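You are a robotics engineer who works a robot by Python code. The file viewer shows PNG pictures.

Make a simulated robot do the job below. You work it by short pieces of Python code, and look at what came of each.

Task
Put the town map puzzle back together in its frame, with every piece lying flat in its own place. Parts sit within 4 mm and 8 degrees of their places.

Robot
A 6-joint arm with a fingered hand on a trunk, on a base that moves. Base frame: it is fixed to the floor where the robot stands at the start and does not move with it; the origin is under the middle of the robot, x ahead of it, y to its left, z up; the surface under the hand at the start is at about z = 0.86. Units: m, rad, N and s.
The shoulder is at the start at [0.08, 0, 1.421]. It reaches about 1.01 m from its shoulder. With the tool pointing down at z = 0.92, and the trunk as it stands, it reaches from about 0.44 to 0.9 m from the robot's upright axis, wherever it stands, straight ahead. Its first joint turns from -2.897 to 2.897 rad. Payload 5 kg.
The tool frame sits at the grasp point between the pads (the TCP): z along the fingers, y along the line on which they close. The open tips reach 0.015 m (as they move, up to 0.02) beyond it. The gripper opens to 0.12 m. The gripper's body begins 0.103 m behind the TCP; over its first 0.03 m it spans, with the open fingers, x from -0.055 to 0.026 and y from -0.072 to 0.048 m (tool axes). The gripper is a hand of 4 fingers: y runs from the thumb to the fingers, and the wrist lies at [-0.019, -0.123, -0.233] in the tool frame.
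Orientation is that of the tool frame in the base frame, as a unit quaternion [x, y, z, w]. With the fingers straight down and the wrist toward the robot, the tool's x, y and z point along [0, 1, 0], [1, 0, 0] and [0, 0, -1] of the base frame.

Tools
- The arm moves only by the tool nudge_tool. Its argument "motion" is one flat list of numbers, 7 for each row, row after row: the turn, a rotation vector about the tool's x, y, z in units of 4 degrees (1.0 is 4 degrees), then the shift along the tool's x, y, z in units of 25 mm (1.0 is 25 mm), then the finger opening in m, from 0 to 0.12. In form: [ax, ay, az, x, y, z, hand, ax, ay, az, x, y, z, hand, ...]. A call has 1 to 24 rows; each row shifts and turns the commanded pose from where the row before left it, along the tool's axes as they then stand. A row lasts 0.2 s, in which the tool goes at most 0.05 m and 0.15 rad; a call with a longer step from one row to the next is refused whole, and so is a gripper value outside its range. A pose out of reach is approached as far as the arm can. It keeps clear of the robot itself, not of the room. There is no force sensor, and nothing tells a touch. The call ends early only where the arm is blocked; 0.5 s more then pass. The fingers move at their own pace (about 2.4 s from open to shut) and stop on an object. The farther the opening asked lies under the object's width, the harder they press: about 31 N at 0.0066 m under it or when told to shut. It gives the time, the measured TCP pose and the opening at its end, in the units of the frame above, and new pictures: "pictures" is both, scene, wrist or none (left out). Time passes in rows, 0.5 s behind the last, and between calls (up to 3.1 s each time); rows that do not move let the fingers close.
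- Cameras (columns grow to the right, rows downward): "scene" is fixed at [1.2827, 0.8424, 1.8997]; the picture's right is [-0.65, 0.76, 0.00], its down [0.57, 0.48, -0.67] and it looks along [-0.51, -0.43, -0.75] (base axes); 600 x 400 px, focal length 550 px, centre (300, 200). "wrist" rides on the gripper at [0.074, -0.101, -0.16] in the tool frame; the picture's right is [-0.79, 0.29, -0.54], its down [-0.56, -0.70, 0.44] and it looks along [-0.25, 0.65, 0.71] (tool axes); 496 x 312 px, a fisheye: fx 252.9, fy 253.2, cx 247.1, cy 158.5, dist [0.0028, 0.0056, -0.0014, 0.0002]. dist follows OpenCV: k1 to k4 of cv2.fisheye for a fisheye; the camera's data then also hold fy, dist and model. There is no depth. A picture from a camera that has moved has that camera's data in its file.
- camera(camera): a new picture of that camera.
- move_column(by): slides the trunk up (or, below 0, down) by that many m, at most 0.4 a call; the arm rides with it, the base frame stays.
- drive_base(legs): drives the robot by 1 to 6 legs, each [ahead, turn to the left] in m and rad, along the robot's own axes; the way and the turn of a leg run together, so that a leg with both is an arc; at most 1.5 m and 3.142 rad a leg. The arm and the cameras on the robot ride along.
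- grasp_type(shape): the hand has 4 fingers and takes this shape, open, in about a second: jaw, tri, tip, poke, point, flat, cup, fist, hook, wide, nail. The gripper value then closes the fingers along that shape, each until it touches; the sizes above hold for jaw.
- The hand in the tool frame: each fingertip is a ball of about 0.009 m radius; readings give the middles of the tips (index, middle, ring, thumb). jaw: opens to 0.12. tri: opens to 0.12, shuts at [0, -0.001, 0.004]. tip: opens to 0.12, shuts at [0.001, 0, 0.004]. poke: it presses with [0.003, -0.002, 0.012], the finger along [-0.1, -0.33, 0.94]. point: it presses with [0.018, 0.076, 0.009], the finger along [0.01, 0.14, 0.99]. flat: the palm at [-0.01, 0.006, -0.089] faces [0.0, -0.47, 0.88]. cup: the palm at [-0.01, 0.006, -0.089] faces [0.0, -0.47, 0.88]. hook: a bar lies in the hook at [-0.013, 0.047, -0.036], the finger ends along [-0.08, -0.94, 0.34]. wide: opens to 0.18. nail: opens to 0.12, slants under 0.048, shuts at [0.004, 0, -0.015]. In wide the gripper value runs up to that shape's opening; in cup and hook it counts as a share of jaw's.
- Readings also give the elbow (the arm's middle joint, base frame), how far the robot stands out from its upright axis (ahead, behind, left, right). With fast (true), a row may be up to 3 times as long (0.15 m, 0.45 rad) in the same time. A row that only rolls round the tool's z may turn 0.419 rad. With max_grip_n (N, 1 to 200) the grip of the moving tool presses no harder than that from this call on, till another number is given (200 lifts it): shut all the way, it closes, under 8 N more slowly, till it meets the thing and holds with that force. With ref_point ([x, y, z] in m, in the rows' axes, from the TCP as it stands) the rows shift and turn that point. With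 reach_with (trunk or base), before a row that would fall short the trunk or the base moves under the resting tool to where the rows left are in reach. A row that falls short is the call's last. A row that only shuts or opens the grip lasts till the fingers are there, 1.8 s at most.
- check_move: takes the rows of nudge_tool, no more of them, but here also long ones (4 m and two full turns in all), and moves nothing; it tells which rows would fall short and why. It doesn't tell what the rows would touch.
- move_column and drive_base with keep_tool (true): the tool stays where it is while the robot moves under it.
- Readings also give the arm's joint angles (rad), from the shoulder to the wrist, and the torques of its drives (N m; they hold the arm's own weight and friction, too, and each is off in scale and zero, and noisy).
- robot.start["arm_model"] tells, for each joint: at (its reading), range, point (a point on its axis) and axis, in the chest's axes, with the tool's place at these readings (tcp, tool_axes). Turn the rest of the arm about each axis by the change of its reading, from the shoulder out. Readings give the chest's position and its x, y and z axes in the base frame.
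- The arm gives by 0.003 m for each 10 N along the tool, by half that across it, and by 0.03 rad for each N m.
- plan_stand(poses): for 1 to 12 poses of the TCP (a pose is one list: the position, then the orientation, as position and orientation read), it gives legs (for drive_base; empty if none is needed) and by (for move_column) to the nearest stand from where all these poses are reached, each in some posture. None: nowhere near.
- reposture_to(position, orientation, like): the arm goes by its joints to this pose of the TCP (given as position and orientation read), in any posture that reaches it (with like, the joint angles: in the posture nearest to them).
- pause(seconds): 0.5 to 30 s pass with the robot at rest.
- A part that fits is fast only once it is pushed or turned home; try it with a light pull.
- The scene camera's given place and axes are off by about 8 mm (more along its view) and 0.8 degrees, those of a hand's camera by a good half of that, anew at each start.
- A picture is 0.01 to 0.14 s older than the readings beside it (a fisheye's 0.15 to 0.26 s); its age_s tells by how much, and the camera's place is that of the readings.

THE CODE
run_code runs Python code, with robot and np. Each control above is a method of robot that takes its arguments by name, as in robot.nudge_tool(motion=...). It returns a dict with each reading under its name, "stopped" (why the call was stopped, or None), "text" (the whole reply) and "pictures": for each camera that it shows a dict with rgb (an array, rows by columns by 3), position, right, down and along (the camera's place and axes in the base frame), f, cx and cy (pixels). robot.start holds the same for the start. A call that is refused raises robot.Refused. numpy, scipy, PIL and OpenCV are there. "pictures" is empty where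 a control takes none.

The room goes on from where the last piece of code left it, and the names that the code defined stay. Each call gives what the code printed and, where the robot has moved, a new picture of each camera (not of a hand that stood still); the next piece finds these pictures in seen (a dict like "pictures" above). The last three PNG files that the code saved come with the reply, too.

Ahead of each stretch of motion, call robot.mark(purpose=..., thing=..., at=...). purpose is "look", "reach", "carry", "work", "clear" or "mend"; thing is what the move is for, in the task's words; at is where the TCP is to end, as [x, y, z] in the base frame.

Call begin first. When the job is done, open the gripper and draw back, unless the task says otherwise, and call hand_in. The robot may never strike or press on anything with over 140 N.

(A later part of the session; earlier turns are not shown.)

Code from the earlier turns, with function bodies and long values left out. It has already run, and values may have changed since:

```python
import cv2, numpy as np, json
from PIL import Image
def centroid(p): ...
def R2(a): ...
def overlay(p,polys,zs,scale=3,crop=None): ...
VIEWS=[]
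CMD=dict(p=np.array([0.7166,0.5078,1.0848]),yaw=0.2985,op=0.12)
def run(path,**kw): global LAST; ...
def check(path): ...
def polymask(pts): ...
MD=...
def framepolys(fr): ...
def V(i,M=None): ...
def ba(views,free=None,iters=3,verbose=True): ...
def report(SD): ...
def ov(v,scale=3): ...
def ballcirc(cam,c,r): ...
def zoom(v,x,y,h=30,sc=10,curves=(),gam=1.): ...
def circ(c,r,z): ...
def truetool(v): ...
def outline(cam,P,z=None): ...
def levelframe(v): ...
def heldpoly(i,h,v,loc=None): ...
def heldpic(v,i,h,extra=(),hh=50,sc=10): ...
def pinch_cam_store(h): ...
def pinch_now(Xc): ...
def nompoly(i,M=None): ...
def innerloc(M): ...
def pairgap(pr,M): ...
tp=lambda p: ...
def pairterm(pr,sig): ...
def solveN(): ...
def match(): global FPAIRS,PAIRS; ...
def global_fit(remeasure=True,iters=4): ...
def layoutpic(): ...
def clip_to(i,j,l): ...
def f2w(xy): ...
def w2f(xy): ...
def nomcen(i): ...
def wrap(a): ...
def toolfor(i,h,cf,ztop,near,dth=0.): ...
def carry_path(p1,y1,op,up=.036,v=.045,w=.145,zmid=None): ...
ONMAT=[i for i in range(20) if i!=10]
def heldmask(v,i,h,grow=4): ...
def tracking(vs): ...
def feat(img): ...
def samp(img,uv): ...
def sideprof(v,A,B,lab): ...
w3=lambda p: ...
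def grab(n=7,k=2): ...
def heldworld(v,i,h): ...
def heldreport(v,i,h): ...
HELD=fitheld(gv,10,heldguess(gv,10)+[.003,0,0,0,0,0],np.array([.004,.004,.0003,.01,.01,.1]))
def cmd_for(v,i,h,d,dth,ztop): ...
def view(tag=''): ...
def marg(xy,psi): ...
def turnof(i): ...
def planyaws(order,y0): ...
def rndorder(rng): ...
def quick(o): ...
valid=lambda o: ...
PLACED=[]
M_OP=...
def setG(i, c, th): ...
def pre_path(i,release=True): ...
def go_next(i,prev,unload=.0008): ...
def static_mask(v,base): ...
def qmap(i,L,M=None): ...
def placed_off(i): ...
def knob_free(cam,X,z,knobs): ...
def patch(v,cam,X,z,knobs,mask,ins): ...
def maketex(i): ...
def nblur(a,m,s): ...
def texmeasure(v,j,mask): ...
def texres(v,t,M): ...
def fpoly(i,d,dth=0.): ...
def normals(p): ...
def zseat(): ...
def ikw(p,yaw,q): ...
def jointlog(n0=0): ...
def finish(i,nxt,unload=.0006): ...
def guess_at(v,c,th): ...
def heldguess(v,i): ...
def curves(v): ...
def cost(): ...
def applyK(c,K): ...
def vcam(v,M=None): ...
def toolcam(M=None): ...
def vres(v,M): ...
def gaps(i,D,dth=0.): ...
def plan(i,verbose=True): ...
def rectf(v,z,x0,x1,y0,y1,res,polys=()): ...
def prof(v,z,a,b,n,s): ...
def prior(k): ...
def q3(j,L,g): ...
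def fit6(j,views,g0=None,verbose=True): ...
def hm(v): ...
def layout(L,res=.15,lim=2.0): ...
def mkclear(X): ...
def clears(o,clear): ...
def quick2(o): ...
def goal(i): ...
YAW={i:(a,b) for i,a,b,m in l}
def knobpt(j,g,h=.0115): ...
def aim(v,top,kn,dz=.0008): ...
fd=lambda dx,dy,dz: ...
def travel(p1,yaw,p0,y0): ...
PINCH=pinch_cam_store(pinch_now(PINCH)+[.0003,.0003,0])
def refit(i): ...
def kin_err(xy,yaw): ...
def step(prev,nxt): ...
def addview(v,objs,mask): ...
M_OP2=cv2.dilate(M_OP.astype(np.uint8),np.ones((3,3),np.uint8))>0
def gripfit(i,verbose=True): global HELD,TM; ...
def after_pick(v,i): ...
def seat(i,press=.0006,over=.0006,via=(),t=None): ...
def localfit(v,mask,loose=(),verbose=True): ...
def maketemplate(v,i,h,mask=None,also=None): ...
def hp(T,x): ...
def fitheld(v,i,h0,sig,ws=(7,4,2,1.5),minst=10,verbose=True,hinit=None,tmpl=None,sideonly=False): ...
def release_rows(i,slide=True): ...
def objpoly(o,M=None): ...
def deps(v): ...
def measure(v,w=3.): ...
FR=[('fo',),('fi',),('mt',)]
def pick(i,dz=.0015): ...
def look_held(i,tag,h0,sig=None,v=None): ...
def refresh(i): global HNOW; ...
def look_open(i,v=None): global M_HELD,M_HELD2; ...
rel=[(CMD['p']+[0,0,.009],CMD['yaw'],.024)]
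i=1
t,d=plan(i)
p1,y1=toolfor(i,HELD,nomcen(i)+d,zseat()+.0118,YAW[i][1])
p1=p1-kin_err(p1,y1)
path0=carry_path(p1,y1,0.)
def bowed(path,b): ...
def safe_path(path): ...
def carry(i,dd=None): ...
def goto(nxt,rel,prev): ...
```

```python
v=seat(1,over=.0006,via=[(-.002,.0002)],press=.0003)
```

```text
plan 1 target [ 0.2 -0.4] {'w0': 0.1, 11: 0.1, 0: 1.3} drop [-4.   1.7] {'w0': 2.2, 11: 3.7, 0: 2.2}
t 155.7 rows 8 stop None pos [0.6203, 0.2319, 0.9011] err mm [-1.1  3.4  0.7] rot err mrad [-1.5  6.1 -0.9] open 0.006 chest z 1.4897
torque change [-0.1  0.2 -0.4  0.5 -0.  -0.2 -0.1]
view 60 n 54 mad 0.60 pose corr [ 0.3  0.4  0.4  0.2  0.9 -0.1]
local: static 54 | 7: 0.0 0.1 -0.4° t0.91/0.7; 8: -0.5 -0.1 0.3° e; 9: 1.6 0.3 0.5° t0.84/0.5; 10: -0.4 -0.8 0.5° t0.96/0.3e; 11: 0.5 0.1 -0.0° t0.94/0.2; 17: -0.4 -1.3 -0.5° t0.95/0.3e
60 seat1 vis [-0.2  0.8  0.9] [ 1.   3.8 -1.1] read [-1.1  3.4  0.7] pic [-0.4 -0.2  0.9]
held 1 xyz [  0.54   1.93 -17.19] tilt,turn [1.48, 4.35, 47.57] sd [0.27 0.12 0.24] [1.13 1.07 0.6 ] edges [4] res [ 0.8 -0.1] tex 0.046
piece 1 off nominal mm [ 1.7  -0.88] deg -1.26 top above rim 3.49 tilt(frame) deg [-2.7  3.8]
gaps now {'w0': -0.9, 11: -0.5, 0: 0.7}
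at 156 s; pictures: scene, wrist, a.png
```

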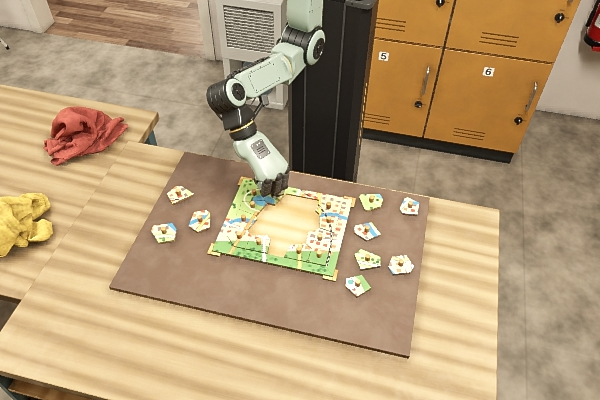

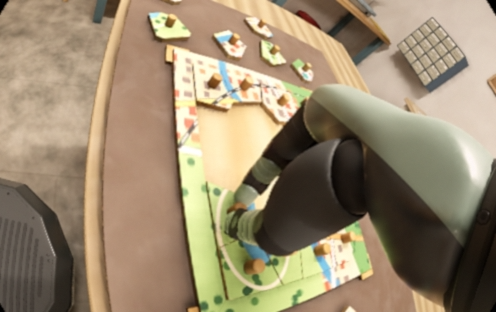

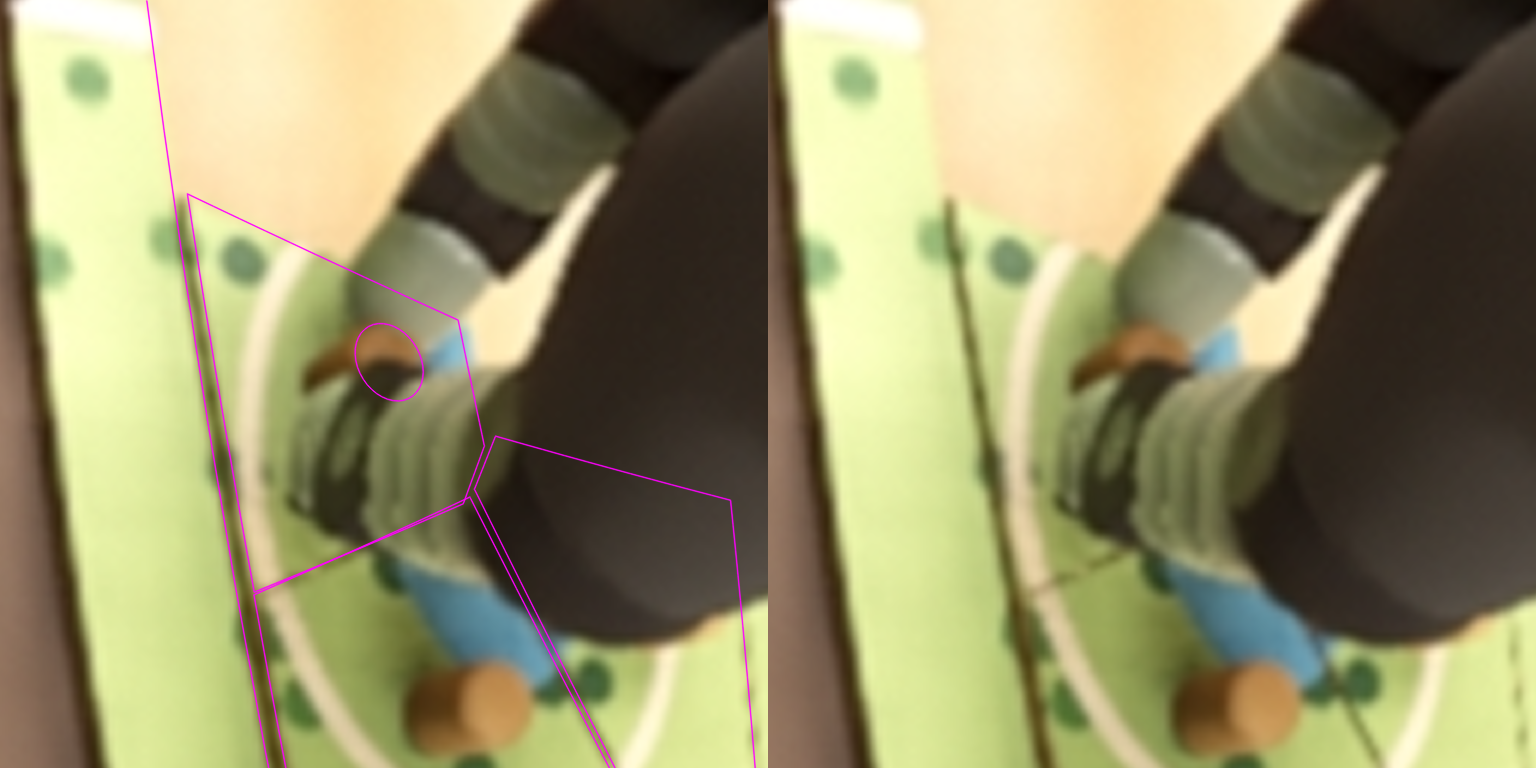

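```python
def letgo(i,back=(0,0),unload=None):
    v=VIEWS[-1]; c,th,n=heldworld(v,i,HNOW); d=w2f(c[:2])-nomcen(i); dth=wrap(th-MD['fr'][2]-MD['N%d'%i][2])
    hv=[u for u in VIEWS if u.get('tag')=='hov%d'%i][-1]
    if unload is None: unload=float(np.clip((hv['read']['joint torques'][3]-v['read']['joint torques'][3])*.00055,.0002,.002))
    p=CMD['p']+fd(back[0],back[1],unload*1e3); y=CMD['yaw']; MD['G%d'%i]=np.r_[d,dth]
    robot.mark(purpose='clear',thing='puzzle piece %d'%i,at=p.tolist())
    run([(p,y,0.),(p,y,0.),(p,y,.024),(p,y,.024),(p,y,.024)],max_grip_n=1)
    v=look_open(i); cam=vcam(v); ex=[outline(cam,*objpoly(('fi',)))]+[outline(cam,*objpoly(('q',j))) for j in PLACED if np.linalg.norm(nomcen(j)-nomcen(i))<.09]
    fit6(i,[(v,M_OP2)])
    Image.fromarray(np.hstack([zoom(v,240,212,h=64,sc=6,curves=ex),zoom(v,240,212,h=64,sc=6)])).save('a.png'); return v
def nxt(prev,i):
    if goto(i,[(CMD['p']+[0,0,.009],CMD['yaw'],.024)],prev) and pick(i):
        carry(i); refit(i); plan(i)
refit(1)
v=letgo(1,back=(-.8,.2))
```

```text
gap [0.00079123] W,H,b [240.7 190.6  21.7] zf-zp [1.1]
held 1 xyz [  0.62   1.9  -17.2 ] tilt,turn [1.35, 3.98, 47.75] sd [0.26 0.12 0.24] [1.12 1.08 0.6 ] edges [4] res [ 0.7 -0.2] tex 0.046
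piece 1 off nominal mm [ 1.71 -0.82] deg -1.10 top above rim 3.47 tilt(frame) deg [-2.4  3.5]
t 157.9 rows 5 stop None pos [0.6202, 0.232, 0.9008] err mm [-1.   2.7  0.2] rot err mrad [-3.5  6.3 -0.9] open 0.0213 chest z 1.4896
view 61 n 54 mad 0.71 pose corr [-0.4  0.8  0.5  0.3  1.1 -0.9]
local: static 54 | 1: 1.5 -0.7 -0.7° t0.93/0.3; 7: 0.1 0.0 -0.5° t0.92/0.7; 8: -0.4 -0.2 0.3° e; 9: 1.7 0.2 0.9° t0.84/0.6; 10: -0.3 -0.8 0.4° t0.96/0.3e; 11: 0.7 0.2 0.5° t0.93/0.3; 17: -0.5 -1.4 -0.5° t0.95/0.3e
piece  1 views 1 xy   1.1  -0.0 turn -0.9 dz -1.1 (2.2) slope  1.0 -1.3 (3.7 1.8) corners dz [-0.2 -1.2 -1.5 -1.9 -1.2]
at 158 s; pictures: scene, wrist, a.png
```

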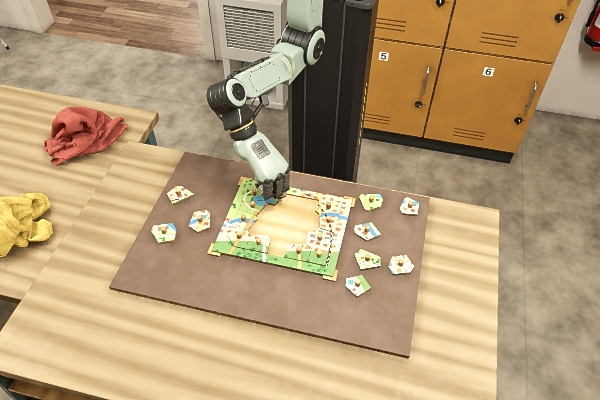

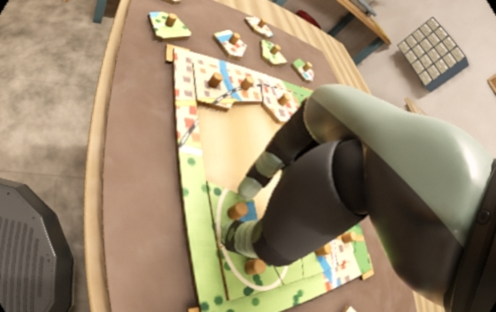

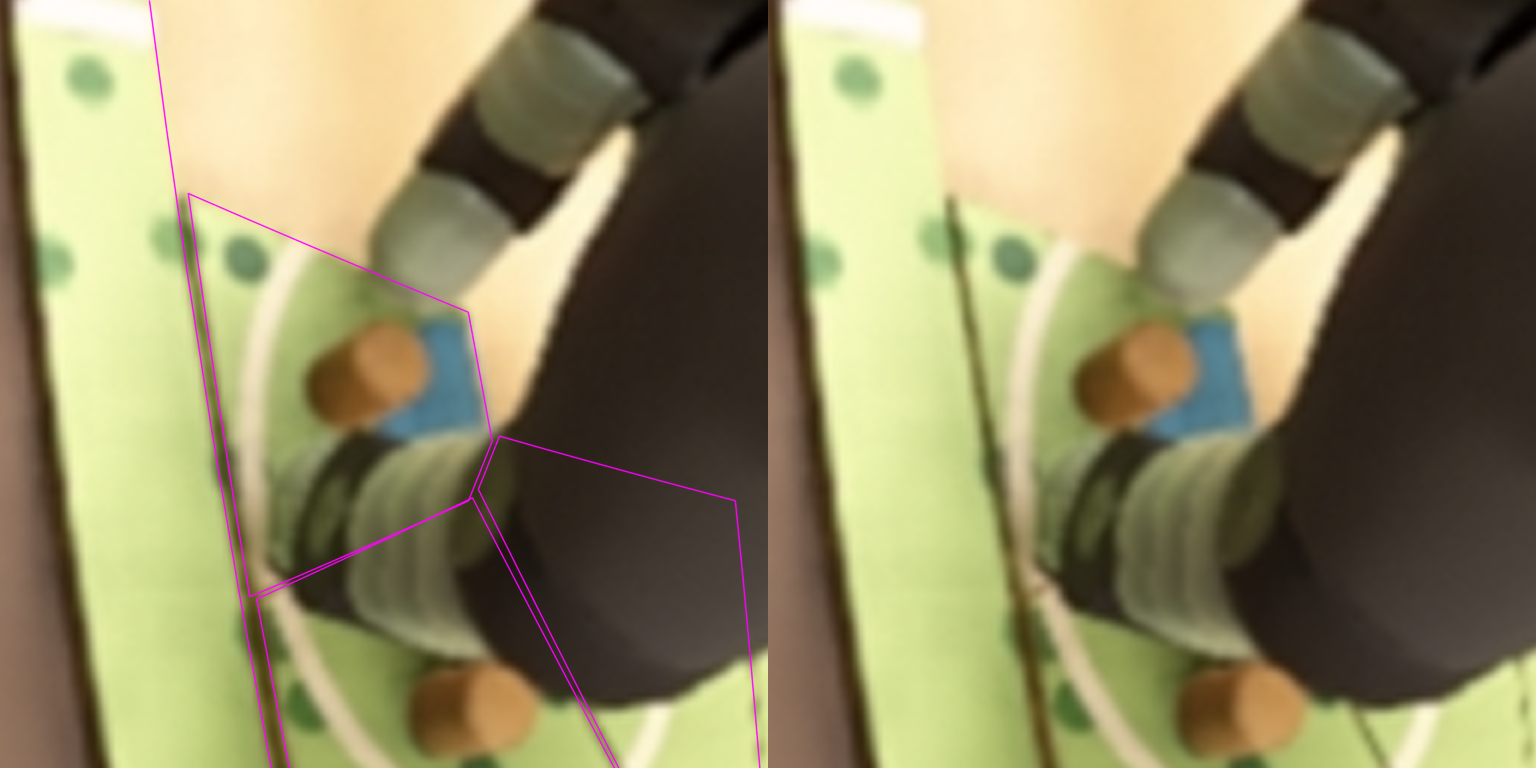

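```python
nxt(1,13)
```

```text
t 161.0 rows 13 stop None pos [0.6976, 0.5459, 0.8979] err mm [-0.5  3.7 -0.5] rot err mrad [ 0.3 -2.   2.4] open 0.0213 chest z 1.4896
view 62 n 64 mad 0.64 pose corr [-0.5  2.   0.9 -0.9 -0.3  0.1]
gap [0.00079533] W,H [0.24069525 0.19063496] pinch [ -0.2   1.5 -15.5]
local: static 64 | 6: 0.4 -0.2 1.2° t0.97/0.3; 8: -0.3 0.1 0.4° t0.96/0.2; 17: -0.5 -1.2 -0.5° t0.94/0.3
62 pre13 vis [-0.5  2.  -0.5] [-0.1 -0.8  1. ] read [-0.5  3.7 -0.5] pic [ 0.3  2.4 -0.7]
knob in hand [ -1.5   2.1 -18.3] edges 3
t 163.1 rows 5 stop None pos [0.6975, 0.5425, 0.8969] err mm [-0.4  1.7 -0.3] rot err mrad [ 2.6 -3.7  0.4] open 0.007 chest z 1.4896
[0.0023, 0.0107, 0.0047] [-0.0005, -0.015, 0.0031] torque change [-0.2  0.1 -0.3 -0.7  0.  -0.  -0.1]
view 63 n 58 mad 0.66 pose corr [ 0.3  1.6  1.8 -0.4  1.1 -0.8]
63 grip13 vis [-0.6  2.2 -0.6] [ 1.4 -3.2 -0.1] read [-0.4  1.7 -0.3] pic [-0.2  1.1  0.2]
held 13 xyz [  0.24   0.97 -17.06] tilt,turn [0.08, 0.22, -106.07] sd [0.21 0.12 0.36] [0.49 0.48 0.28] edges [0 1 2] res [-0.5  0.2 -0.1 -0.3  0.2 -5.3] tex 0.011
before closing [ -0.3   1.5 -16.9] moved mm [ 0.6 -0.6 -0.1] deg 0.9
grip ok True
plan 13 target [0.6 0.3] {'w3': 0.3, 3: 1.0, 12: 0.1} drop [-0.4 -9. ] {'w3': 9.6, 3: 2.0, 12: 2.0}
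t 167.6 rows 20 stop None pos [0.7211, 0.3408, 0.9127] err mm [-1.6  1.7  1.2] rot err mrad [0.  0.  0.4] open 0.0072 chest z 1.4896
view 64 n 30 mad 0.35 pose corr [ 0.5  0.2 -1.1  0.3 -1.5  0.2]
local: static 30 | 0: 0.1 0.2 -0.5° t0.94/0.6e; 1: 1.4 -0.5 -0.4° t0.90/0.5ee; 3: 0.6 0.5 0.0° t0.93/0.2; 6: 0.4 -0.4 1.2° t0.98/0.2; 8: -0.3 0.1 0.2° t0.96/0.2; 11: 0.5 0.3 0.4° t0.93/0.4
64 hov13 vis [-2.2  0.9  0.4] [-0.6 -1.9 -1.4] read [-1.6  1.7  1.2] pic [-2.5  2.4  0.2]
held 13 xyz [  0.06   1.17 -17.07] tilt,turn [1.58, 0.95, -106.09] sd [0.29 0.21 0.24] [1.33 1.15 0.5 ] edges [1 2] res [ 1.  -0.   0.7 -3.3] tex 0.014
piece 13 off nominal mm [-0.74 -9.62] deg -0.09 top above rim 14.17 tilt(frame) deg [ 1.7 -0.7]
gaps now {'w3': 10.2, 3: 1.6, 12: 2.3}
gap [0.00080682] W,H,b [240.7 190.6  21.7] zf-zp [1.1]
held 13 xyz [  0.12   1.15 -17.11] tilt,turn [1.61, 0.93, -106.07] sd [0.29 0.21 0.24] [1.34 1.16 0.5 ] edges [1 2] res [ 0.9  0.   0.7 -3.3] tex 0.014
piece 13 off nominal mm [-0.72 -9.59] deg -0.05 top above rim 14.15 tilt(frame) deg [ 1.7 -0.8]
plan 13 target [0.6 0.3] {'w3': 0.3, 3: 0.7, 12: 0.1} drop [-0.3 -9.6] {'w3': 10.2, 3: 1.9, 12: 1.9}
at 168 s; pictures: scene, wrist, p.png, g.png, a.png
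```

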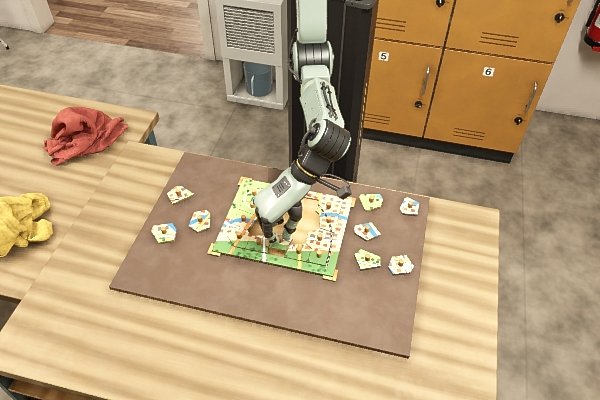

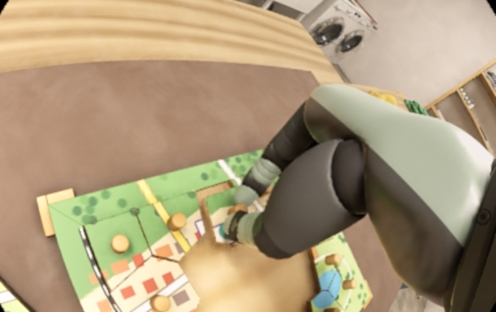

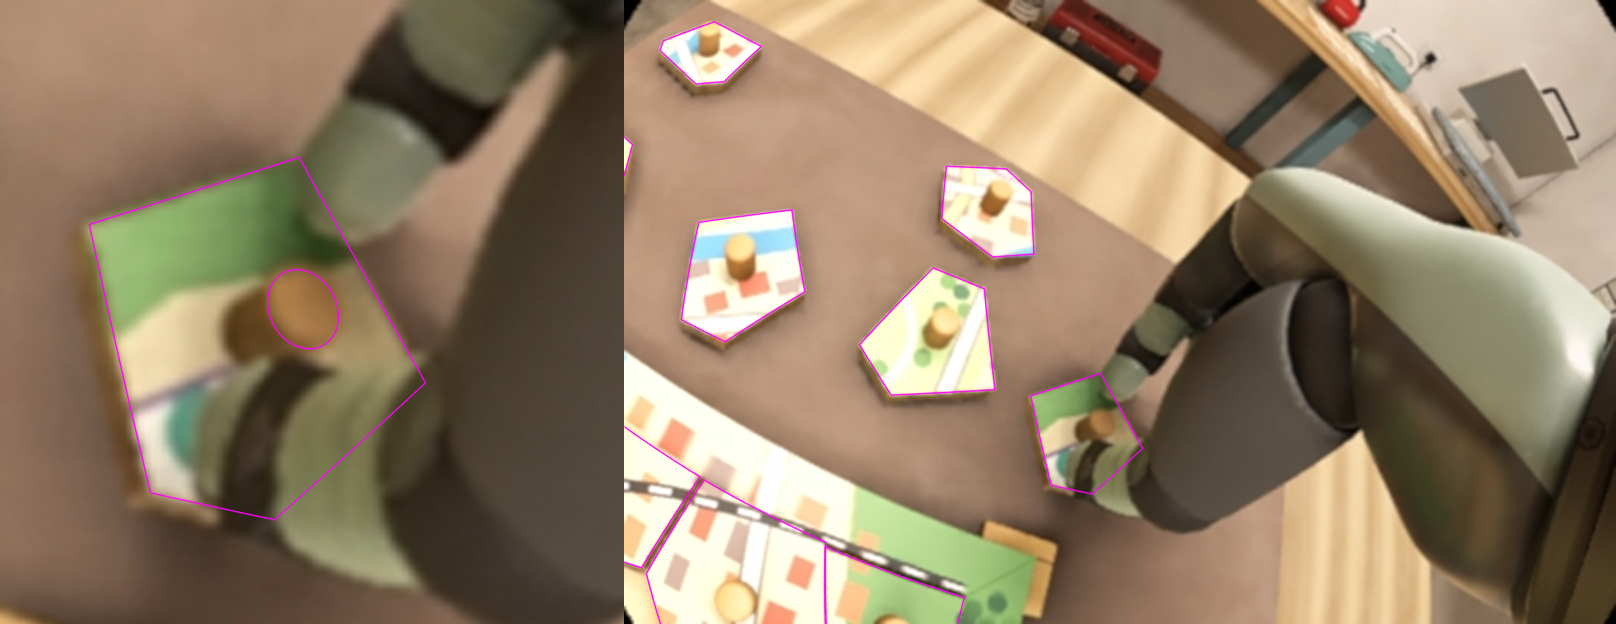

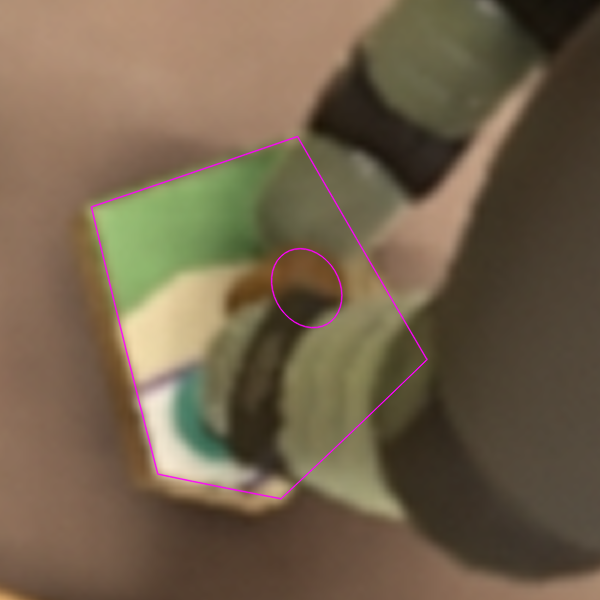

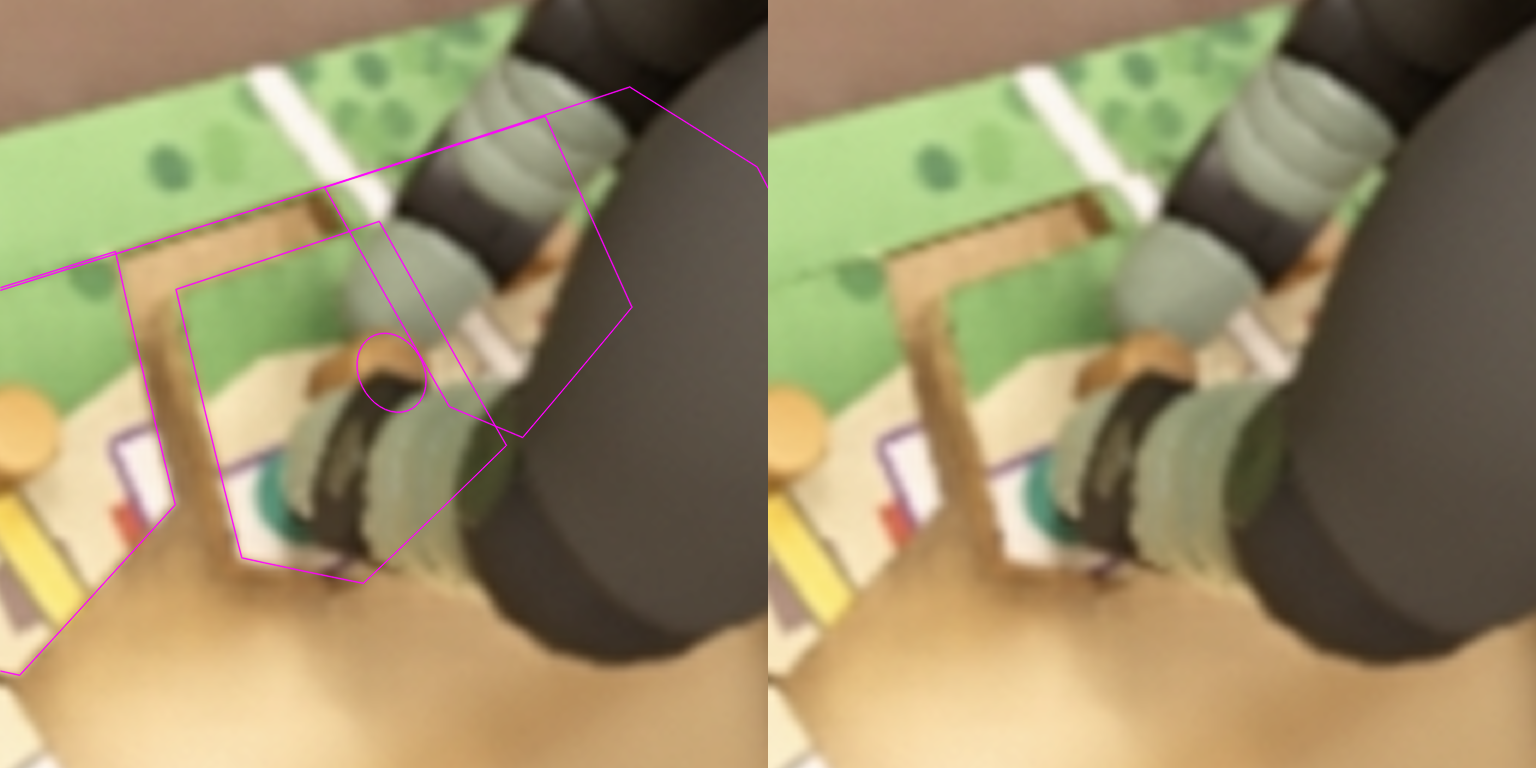

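```python
v=seat(13,over=.0004,via=[(.0001,-.006)],press=.0003); refit(13)
```

```text
plan 13 target [0.6 0.3] {'w3': 0.3, 3: 0.7, 12: 0.1} drop [-0.3 -9.6] {'w3': 10.2, 3: 1.9, 12: 1.9}
t 169.5 rows 8 stop None pos [0.7313, 0.345, 0.9] err mm [-1.3  2.8 -0. ] rot err mrad [ 0.   0.  -0.5] open 0.0072 chest z 1.4896
torque change [-1.4  0.1  0.5 -0.9 -0.1 -0.   0.3]
view 65 n 24 mad 0.33 pose corr [-0.4 -0.9  0.3  0.7 -0.7  0.3]
local: static 24 | 0: 0.1 0.3 -0.4° t0.95/0.5e; 1: 1.4 -0.5 -0.2° e; 3: 0.1 0.1 0.6° t0.94/0.3; 6: 0.1 -0.4 0.8° t0.98/0.2; 8: -0.4 0.3 -0.0° t0.96/0.2; 9: 0.6 -0.2 1.0° t0.71/2.2e; 11: 0.3 0.3 0.2° t0.92/0.4
65 seat13 vis [-2.1  2.3  0.7] [-1.2 -1.1 -0.8] read [-1.3  2.8 -0. ] pic [-2.8  3.   0.3]
held 13 xyz [  0.15   0.73 -17.1 ] tilt,turn [1.86, 1.81, -105.9] sd [0.3  0.23 0.25] [1.4  1.25 0.56] edges [1 2] res [ 0.3 -0.8  1.3 -0.2] tex 0.044
piece 13 off nominal mm [-0.23  1.1 ] deg 0.20 top above rim 2.97 tilt(frame) deg [ 2.5 -0.3]
gaps now {'w3': -0.4, 3: 0.2, 12: 0.8}
gap [0.00080357] W,H,b [240.7 190.7  21.7] zf-zp [1.1]
held 13 xyz [  0.33   0.6  -17.11] tilt,turn [0.91, 1.19, -105.93] sd [0.3  0.22 0.25] [1.42 1.27 0.56] edges [1 2] res [ 0.1 -0.9  1.5  0. ] tex 0.044
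piece 13 off nominal mm [-0.03  1.09] deg 0.12 top above rim 2.98 tilt(frame) deg [1.4 0. ]
at 170 s; pictures: scene, wrist, a.png
```

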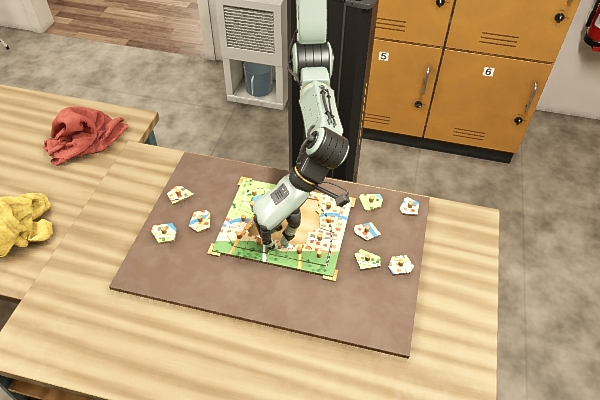

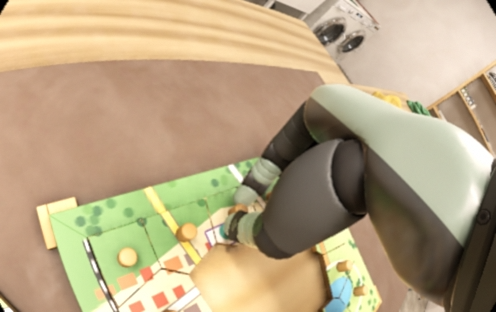

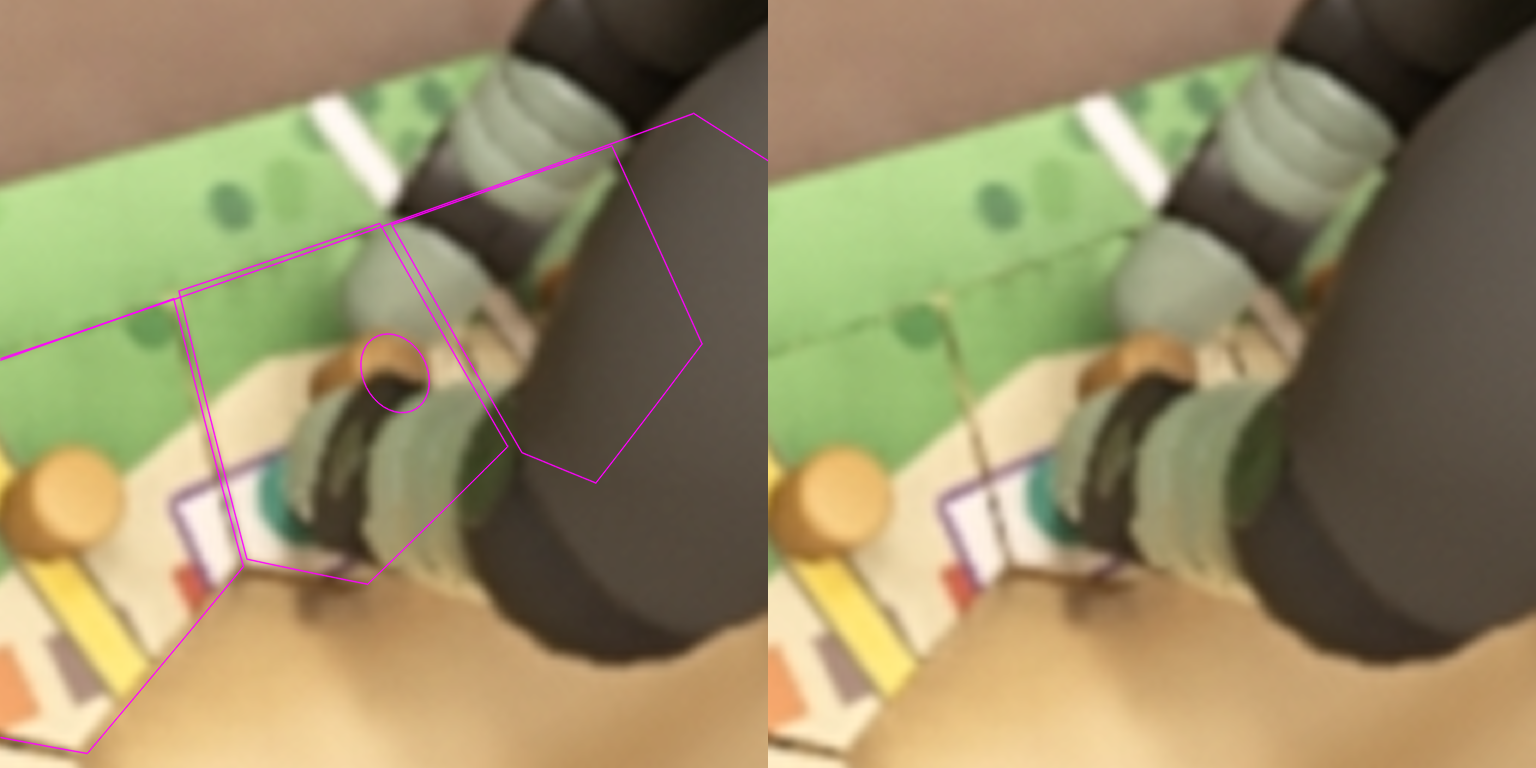

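```python
v=letgo(13,back=(1.2,-.1))
```

```text
t 171.8 rows 5 stop None pos [0.7318, 0.3438, 0.901] err mm [-1.2  2.7  0.5] rot err mrad [0.  0.  1.2] open 0.023 chest z 1.4896
view 66 n 24 mad 0.36 pose corr [ 0.4 -0.6 -1.4 -1.1 -0.9  0.4]
local: static 24 | 0: 0.0 0.4 -0.5° t0.95/0.5e; 1: 1.4 -0.5 -0.1° e; 3: -0.1 0.5 0.6° t0.93/0.2; 6: 0.1 -0.4 0.7° t0.98/0.2; 8: -0.4 0.3 -0.0° t0.96/0.2; 11: 0.2 0.3 0.1° t0.93/0.4; 13: 0.2 1.1 1.0° t0.97/0.2
piece 13 views 1 xy   1.1   1.4 turn  1.9 dz -1.6 (2.2) slope -3.0 -1.7 (2.4 3.7) corners dz [-3.3 -1.3  0.1 -0.4 -2.5]
at 172 s; pictures: scene, wrist, a.png
```

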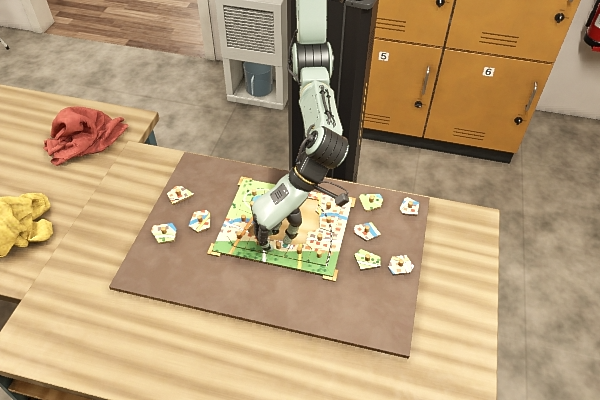

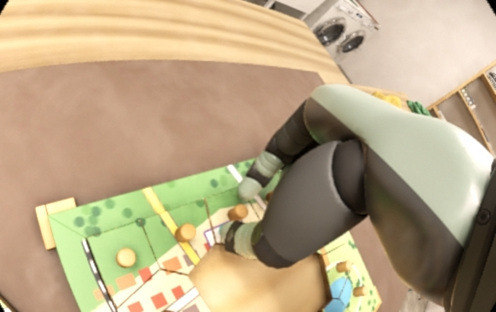

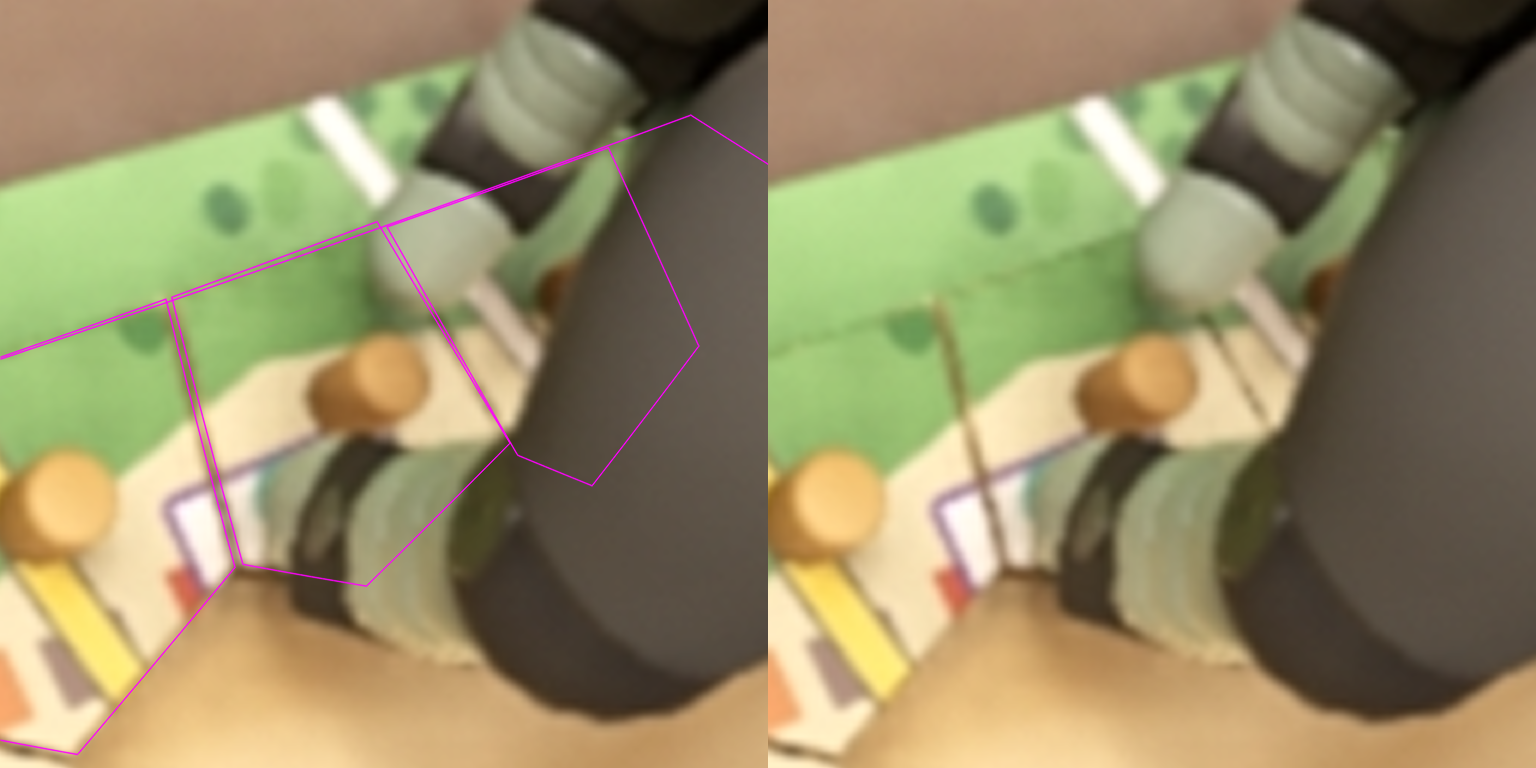

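```python
nxt(13,16)
```

```text
t 174.2 rows 10 stop None pos [0.5582, 0.4715, 0.8989] err mm [-2.2  1.2  0.9] rot err mrad [-2.5  3.1 -1.3] open 0.0231 chest z 1.4896
view 67 n 76 mad 0.64 pose corr [-2.2  0.  -0.9  0.2 -0.1  0.8]
gap [0.00081104] W,H [0.24074279 0.19067032] pinch [ -0.1   1.5 -15.6]
local: static 76 | 10: -0.4 -0.7 0.6° t0.90/0.4
67 pre16 vis [-2.5  0.7  0.6] [-4.1  1.9 -1.7] read [-2.2  1.2  0.9] pic [-2.7  0.8 -0.2]
knob in hand [  1.1   1.9 -19.1] edges 3
t 176.7 rows 5 stop None pos [0.5603, 0.472, 0.8967] err mm [-1.4  1.6  0.7] rot err mrad [-1.2  1.6 -1.3] open 0.0078 chest z 1.4896
[0.0021, 0.011, 0.005] [-0.0007, -0.0148, 0.0025] torque change [ 0.8  0.1 -0.4 -1.3  0.2 -0.1  0. ]
view 68 n 72 mad 0.54 pose corr [ 0.8  0.1  1.1  0.7  1.4 -1.4]
68 grip16 vis [-1.4  0.4  0.2] [-2.   1.6 -1.7] read [-1.4  1.6  0.7] pic [-2.1 -1.1  1.6]
held 16 xyz [ -0.77   1.78 -16.65] tilt,turn [0.06, -0.22, 13.74] sd [0.17 0.11 0.28] [0.44 0.28 0.22] edges [0 1 3 4] res [ 1.1 -0.5 -0.6  0.7 -0.4  0.6 -0.7  0. ] tex 0.009
before closing [ -1.3   1.6 -16.6] moved mm [ 0.5  0.2 -0. ] deg 0.6
grip ok True
plan 16 target [0.8 0.2] {7: 0.1, 12: 0.8, 9: 0.2} drop [-2.1 -2.2] {7: 3.8, 12: 2.2, 9: 2.2}
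t 179.3 rows 11 stop None pos [0.7146, 0.2729, 0.9115] err mm [ 0.3 -0.1 -0.3] rot err mrad [-3.7 -2.5  1.1] open 0.0077 chest z 1.4896
view 69 n 64 mad 0.47 pose corr [ 0.   2.   2.4 -0.1 -0.6  0.2]
local: static 64 | 0: 0.3 0.4 -0.3° t0.98/0.2e; 1: 1.4 -0.6 -0.1° t0.99/0.9; 3: -0.0 0.7 0.4° t0.74/0.5e; 6: 0.1 -0.3 0.7° t0.98/0.3; 8: -0.3 -0.0 0.2° t0.97/0.2ee; 9: 0.7 0.1 0.1° t0.87/0.2e; 10: -0.4 -0.7 0.6° e; 12: 0.3 -0.1 -0.4° t0.97/0.3e; 13: 0.3 0.8 0.7° t0.95/0.2ee; 17: -0.6 -1.2 -0.1° t0.93/0.2e
69 hov16 vis [-0.7 -0.7  0.4] [-2.8 -2.1  1.8] read [ 0.3 -0.1 -0.3] pic [-0.6 -0.2  0.2]
held 16 xyz [ -1.03   1.8  -16.73] tilt,turn [0.53, 2.29, 14.32] sd [0.17 0.11 0.24] [0.79 0.44 0.35] edges [0 4] res [ 0.5 -0.  -0.4 -0.5] tex 0.022
piece 16 off nominal mm [-0.82 -2.79] deg 0.67 top above rim 14.81 tilt(frame) deg [0.1 2.3]
gaps now {7: 3.2, 12: 2.7, 9: 1.1}
gap [0.00081761] W,H,b [240.7 190.7  21.7] zf-zp [1.1]
held 16 xyz [ -1.05   1.82 -16.68] tilt,turn [0.51, 2.29, 14.31] sd [0.17 0.11 0.24] [0.79 0.44 0.35] edges [0 4] res [ 0.5 -0.  -0.5 -0.5] tex 0.022
piece 16 off nominal mm [-0.79 -2.8 ] deg 0.62 top above rim 14.80 tilt(frame) deg [0.1 2.3]
plan 16 target [0.8 0.2] {7: 0.1, 12: 0.5, 9: 0.7} drop [-1.6 -2.4] {7: 3.6, 12: 2.3, 9: 2.2}
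at 179 s; pictures: scene, wrist, p.png, g.png, a.png
```

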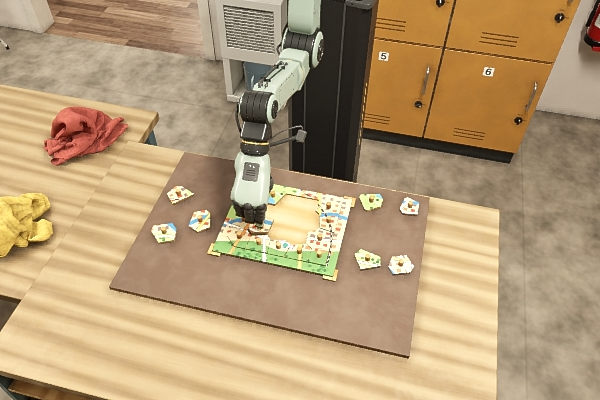

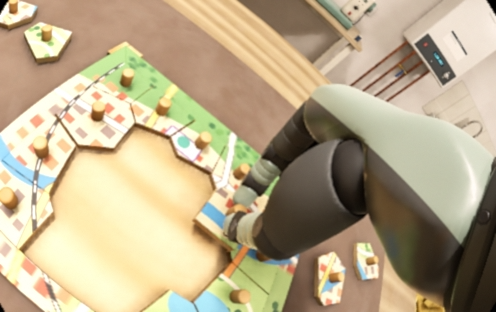

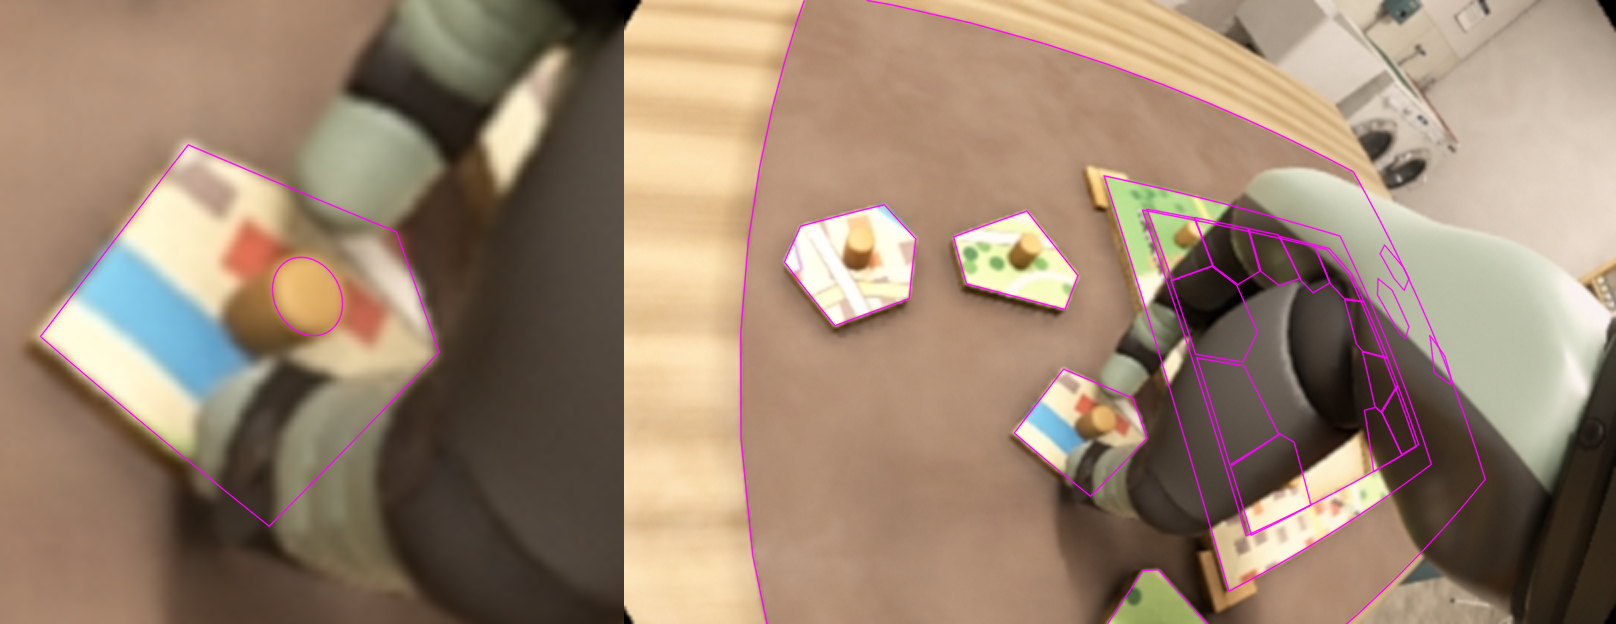

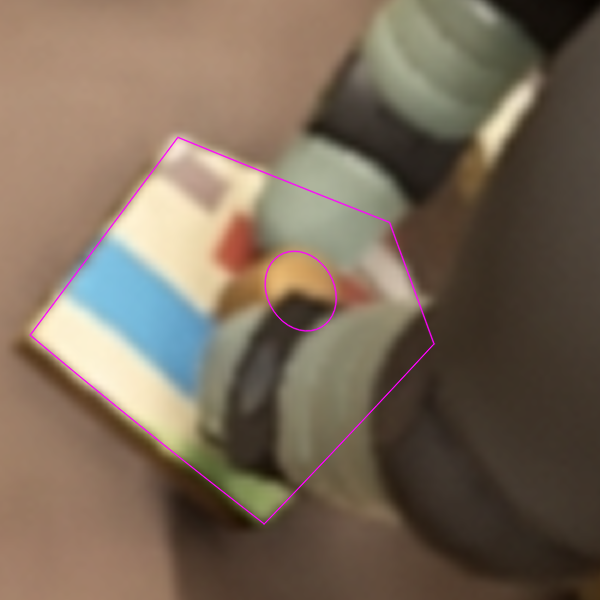

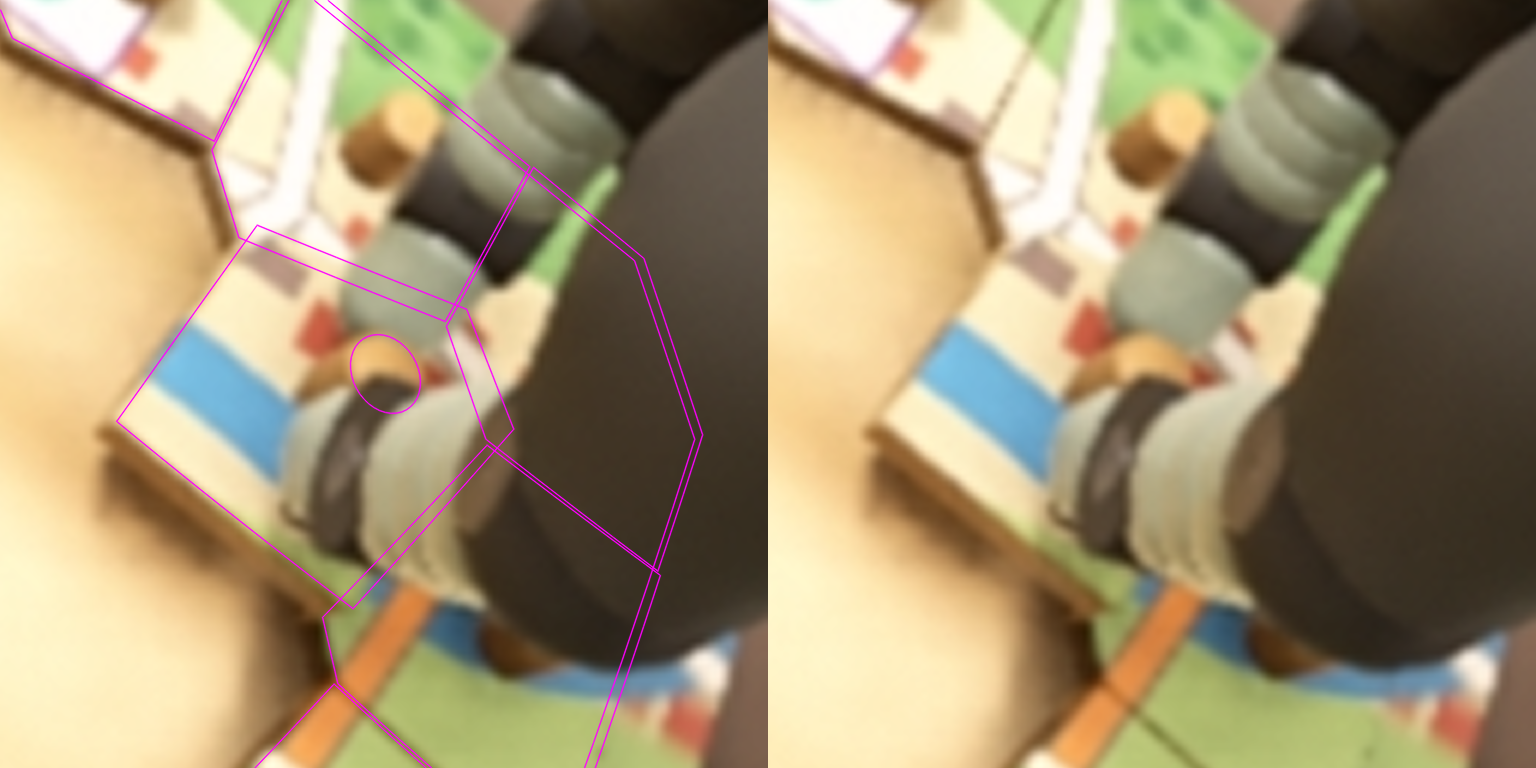

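```python
def seat(i,press=.0003,over=.0004,via=(),t=None,d=None,dth=0.):
    v=VIEWS[-1]; t0,d0=plan(i); t=t0 if t is None else np.array(t); d=d0 if d is None else np.array(d); zs=zseat(); c,th,n=heldworld(v,i,HNOW)
    wp=[(d,min(c[2],zs+.0112)),(d,zs+.0098),(d,zs+.005),(d,zs+.0012)]+[(np.array(a),zs+.001) for a in via]; s=np.array(wp[-1][0])
    if np.linalg.norm(t-s)>.0004:
        t=t+(t-s)/np.linalg.norm(t-s)*over; wp+=[((t+s)/2,zs+.0008),(t,zs+.0008)]
    wp+=[(t,zs-press)]
    path=[cmd_for(v,i,HNOW,np.array(a),dth,z)+(0.,) for a,z in wp]
    robot.mark(purpose='carry',thing='puzzle piece %d'%i,at=path[-1][0].tolist())
    r=run(path); print('torque change',(np.array(r['joint torques'])-v['read']['joint torques']).round(1))
    return look_held(i,'seat',HNOW,np.array([.001,.001,.0005,.04,.04,.05]))
v=seat(16,d=(-.0026,-.0028),over=.0006); refit(16)
```

```text
plan 16 target [0.8 0.2] {7: 0.1, 12: 0.5, 9: 0.7} drop [-1.6 -2.4] {7: 3.6, 12: 2.3, 9: 2.2}
t 181.1 rows 7 stop None pos [0.7176, 0.2737, 0.9002] err mm [-0.6  1.1  0.5] rot err mrad [-2.  -3.4  3.1] open 0.0074 chest z 1.4897
torque change [ 1.1  0.3 -0.8 -1.3  0.1 -0.2 -0.2]
view 70 n 60 mad 0.43 pose corr [ 0.1  0.4  0.5  1.2 -0.7 -0.4]
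local: static 60 | 0: 0.3 0.4 -0.4° t0.98/0.2e; 3: 0.0 0.8 0.1° t0.76/0.6e; 6: 0.1 -0.2 0.7° t0.98/0.3; 8: -0.2 -0.1 0.3° t0.97/0.2ee; 9: 0.6 0.1 0.0° t0.85/0.2e; 10: -0.4 -0.7 0.6° t0.77/0.5e; 12: 0.3 0.4 -0.5° t0.97/0.2e; 13: 0.4 0.7 0.2° t0.95/0.2ee; 17: -0.6 -1.2 0.1° t0.93/0.2e
70 seat16 vis [-0.9  0.6  1.1] [-2.1 -3.3  2.3] read [-0.6  1.1  0.5] pic [-2.1  1.3  1.5]
held 16 xyz [ -1.1    1.86 -16.64] tilt,turn [1.53, 1.55, 14.7] sd [0.15 0.11 0.24] [0.69 0.43 0.33] edges [0 4] res [ 1.   0.4 -0.6 -0.2] tex 0.032
piece 16 off nominal mm [-0.07  0.89] deg 0.42 top above rim 3.45 tilt(frame) deg [1.2 1.5]
gaps now {7: 0.0, 12: -0.0, 9: 1.5}
gap [0.00081994] W,H,b [240.7 190.7  21.7] zf-zp [1.1]
held 16 xyz [ -1.05   1.82 -16.7 ] tilt,turn [1.42, 1.35, 14.71] sd [0.15 0.11 0.24] [0.7  0.43 0.33] edges [0 4] res [ 0.9  0.4 -0.6 -0.2] tex 0.032
piece 16 off nominal mm [-0.05  0.95] deg 0.42 top above rim 3.41 tilt(frame) deg [1.1 1.3]
at 181 s; pictures: scene, wrist, a.png
```

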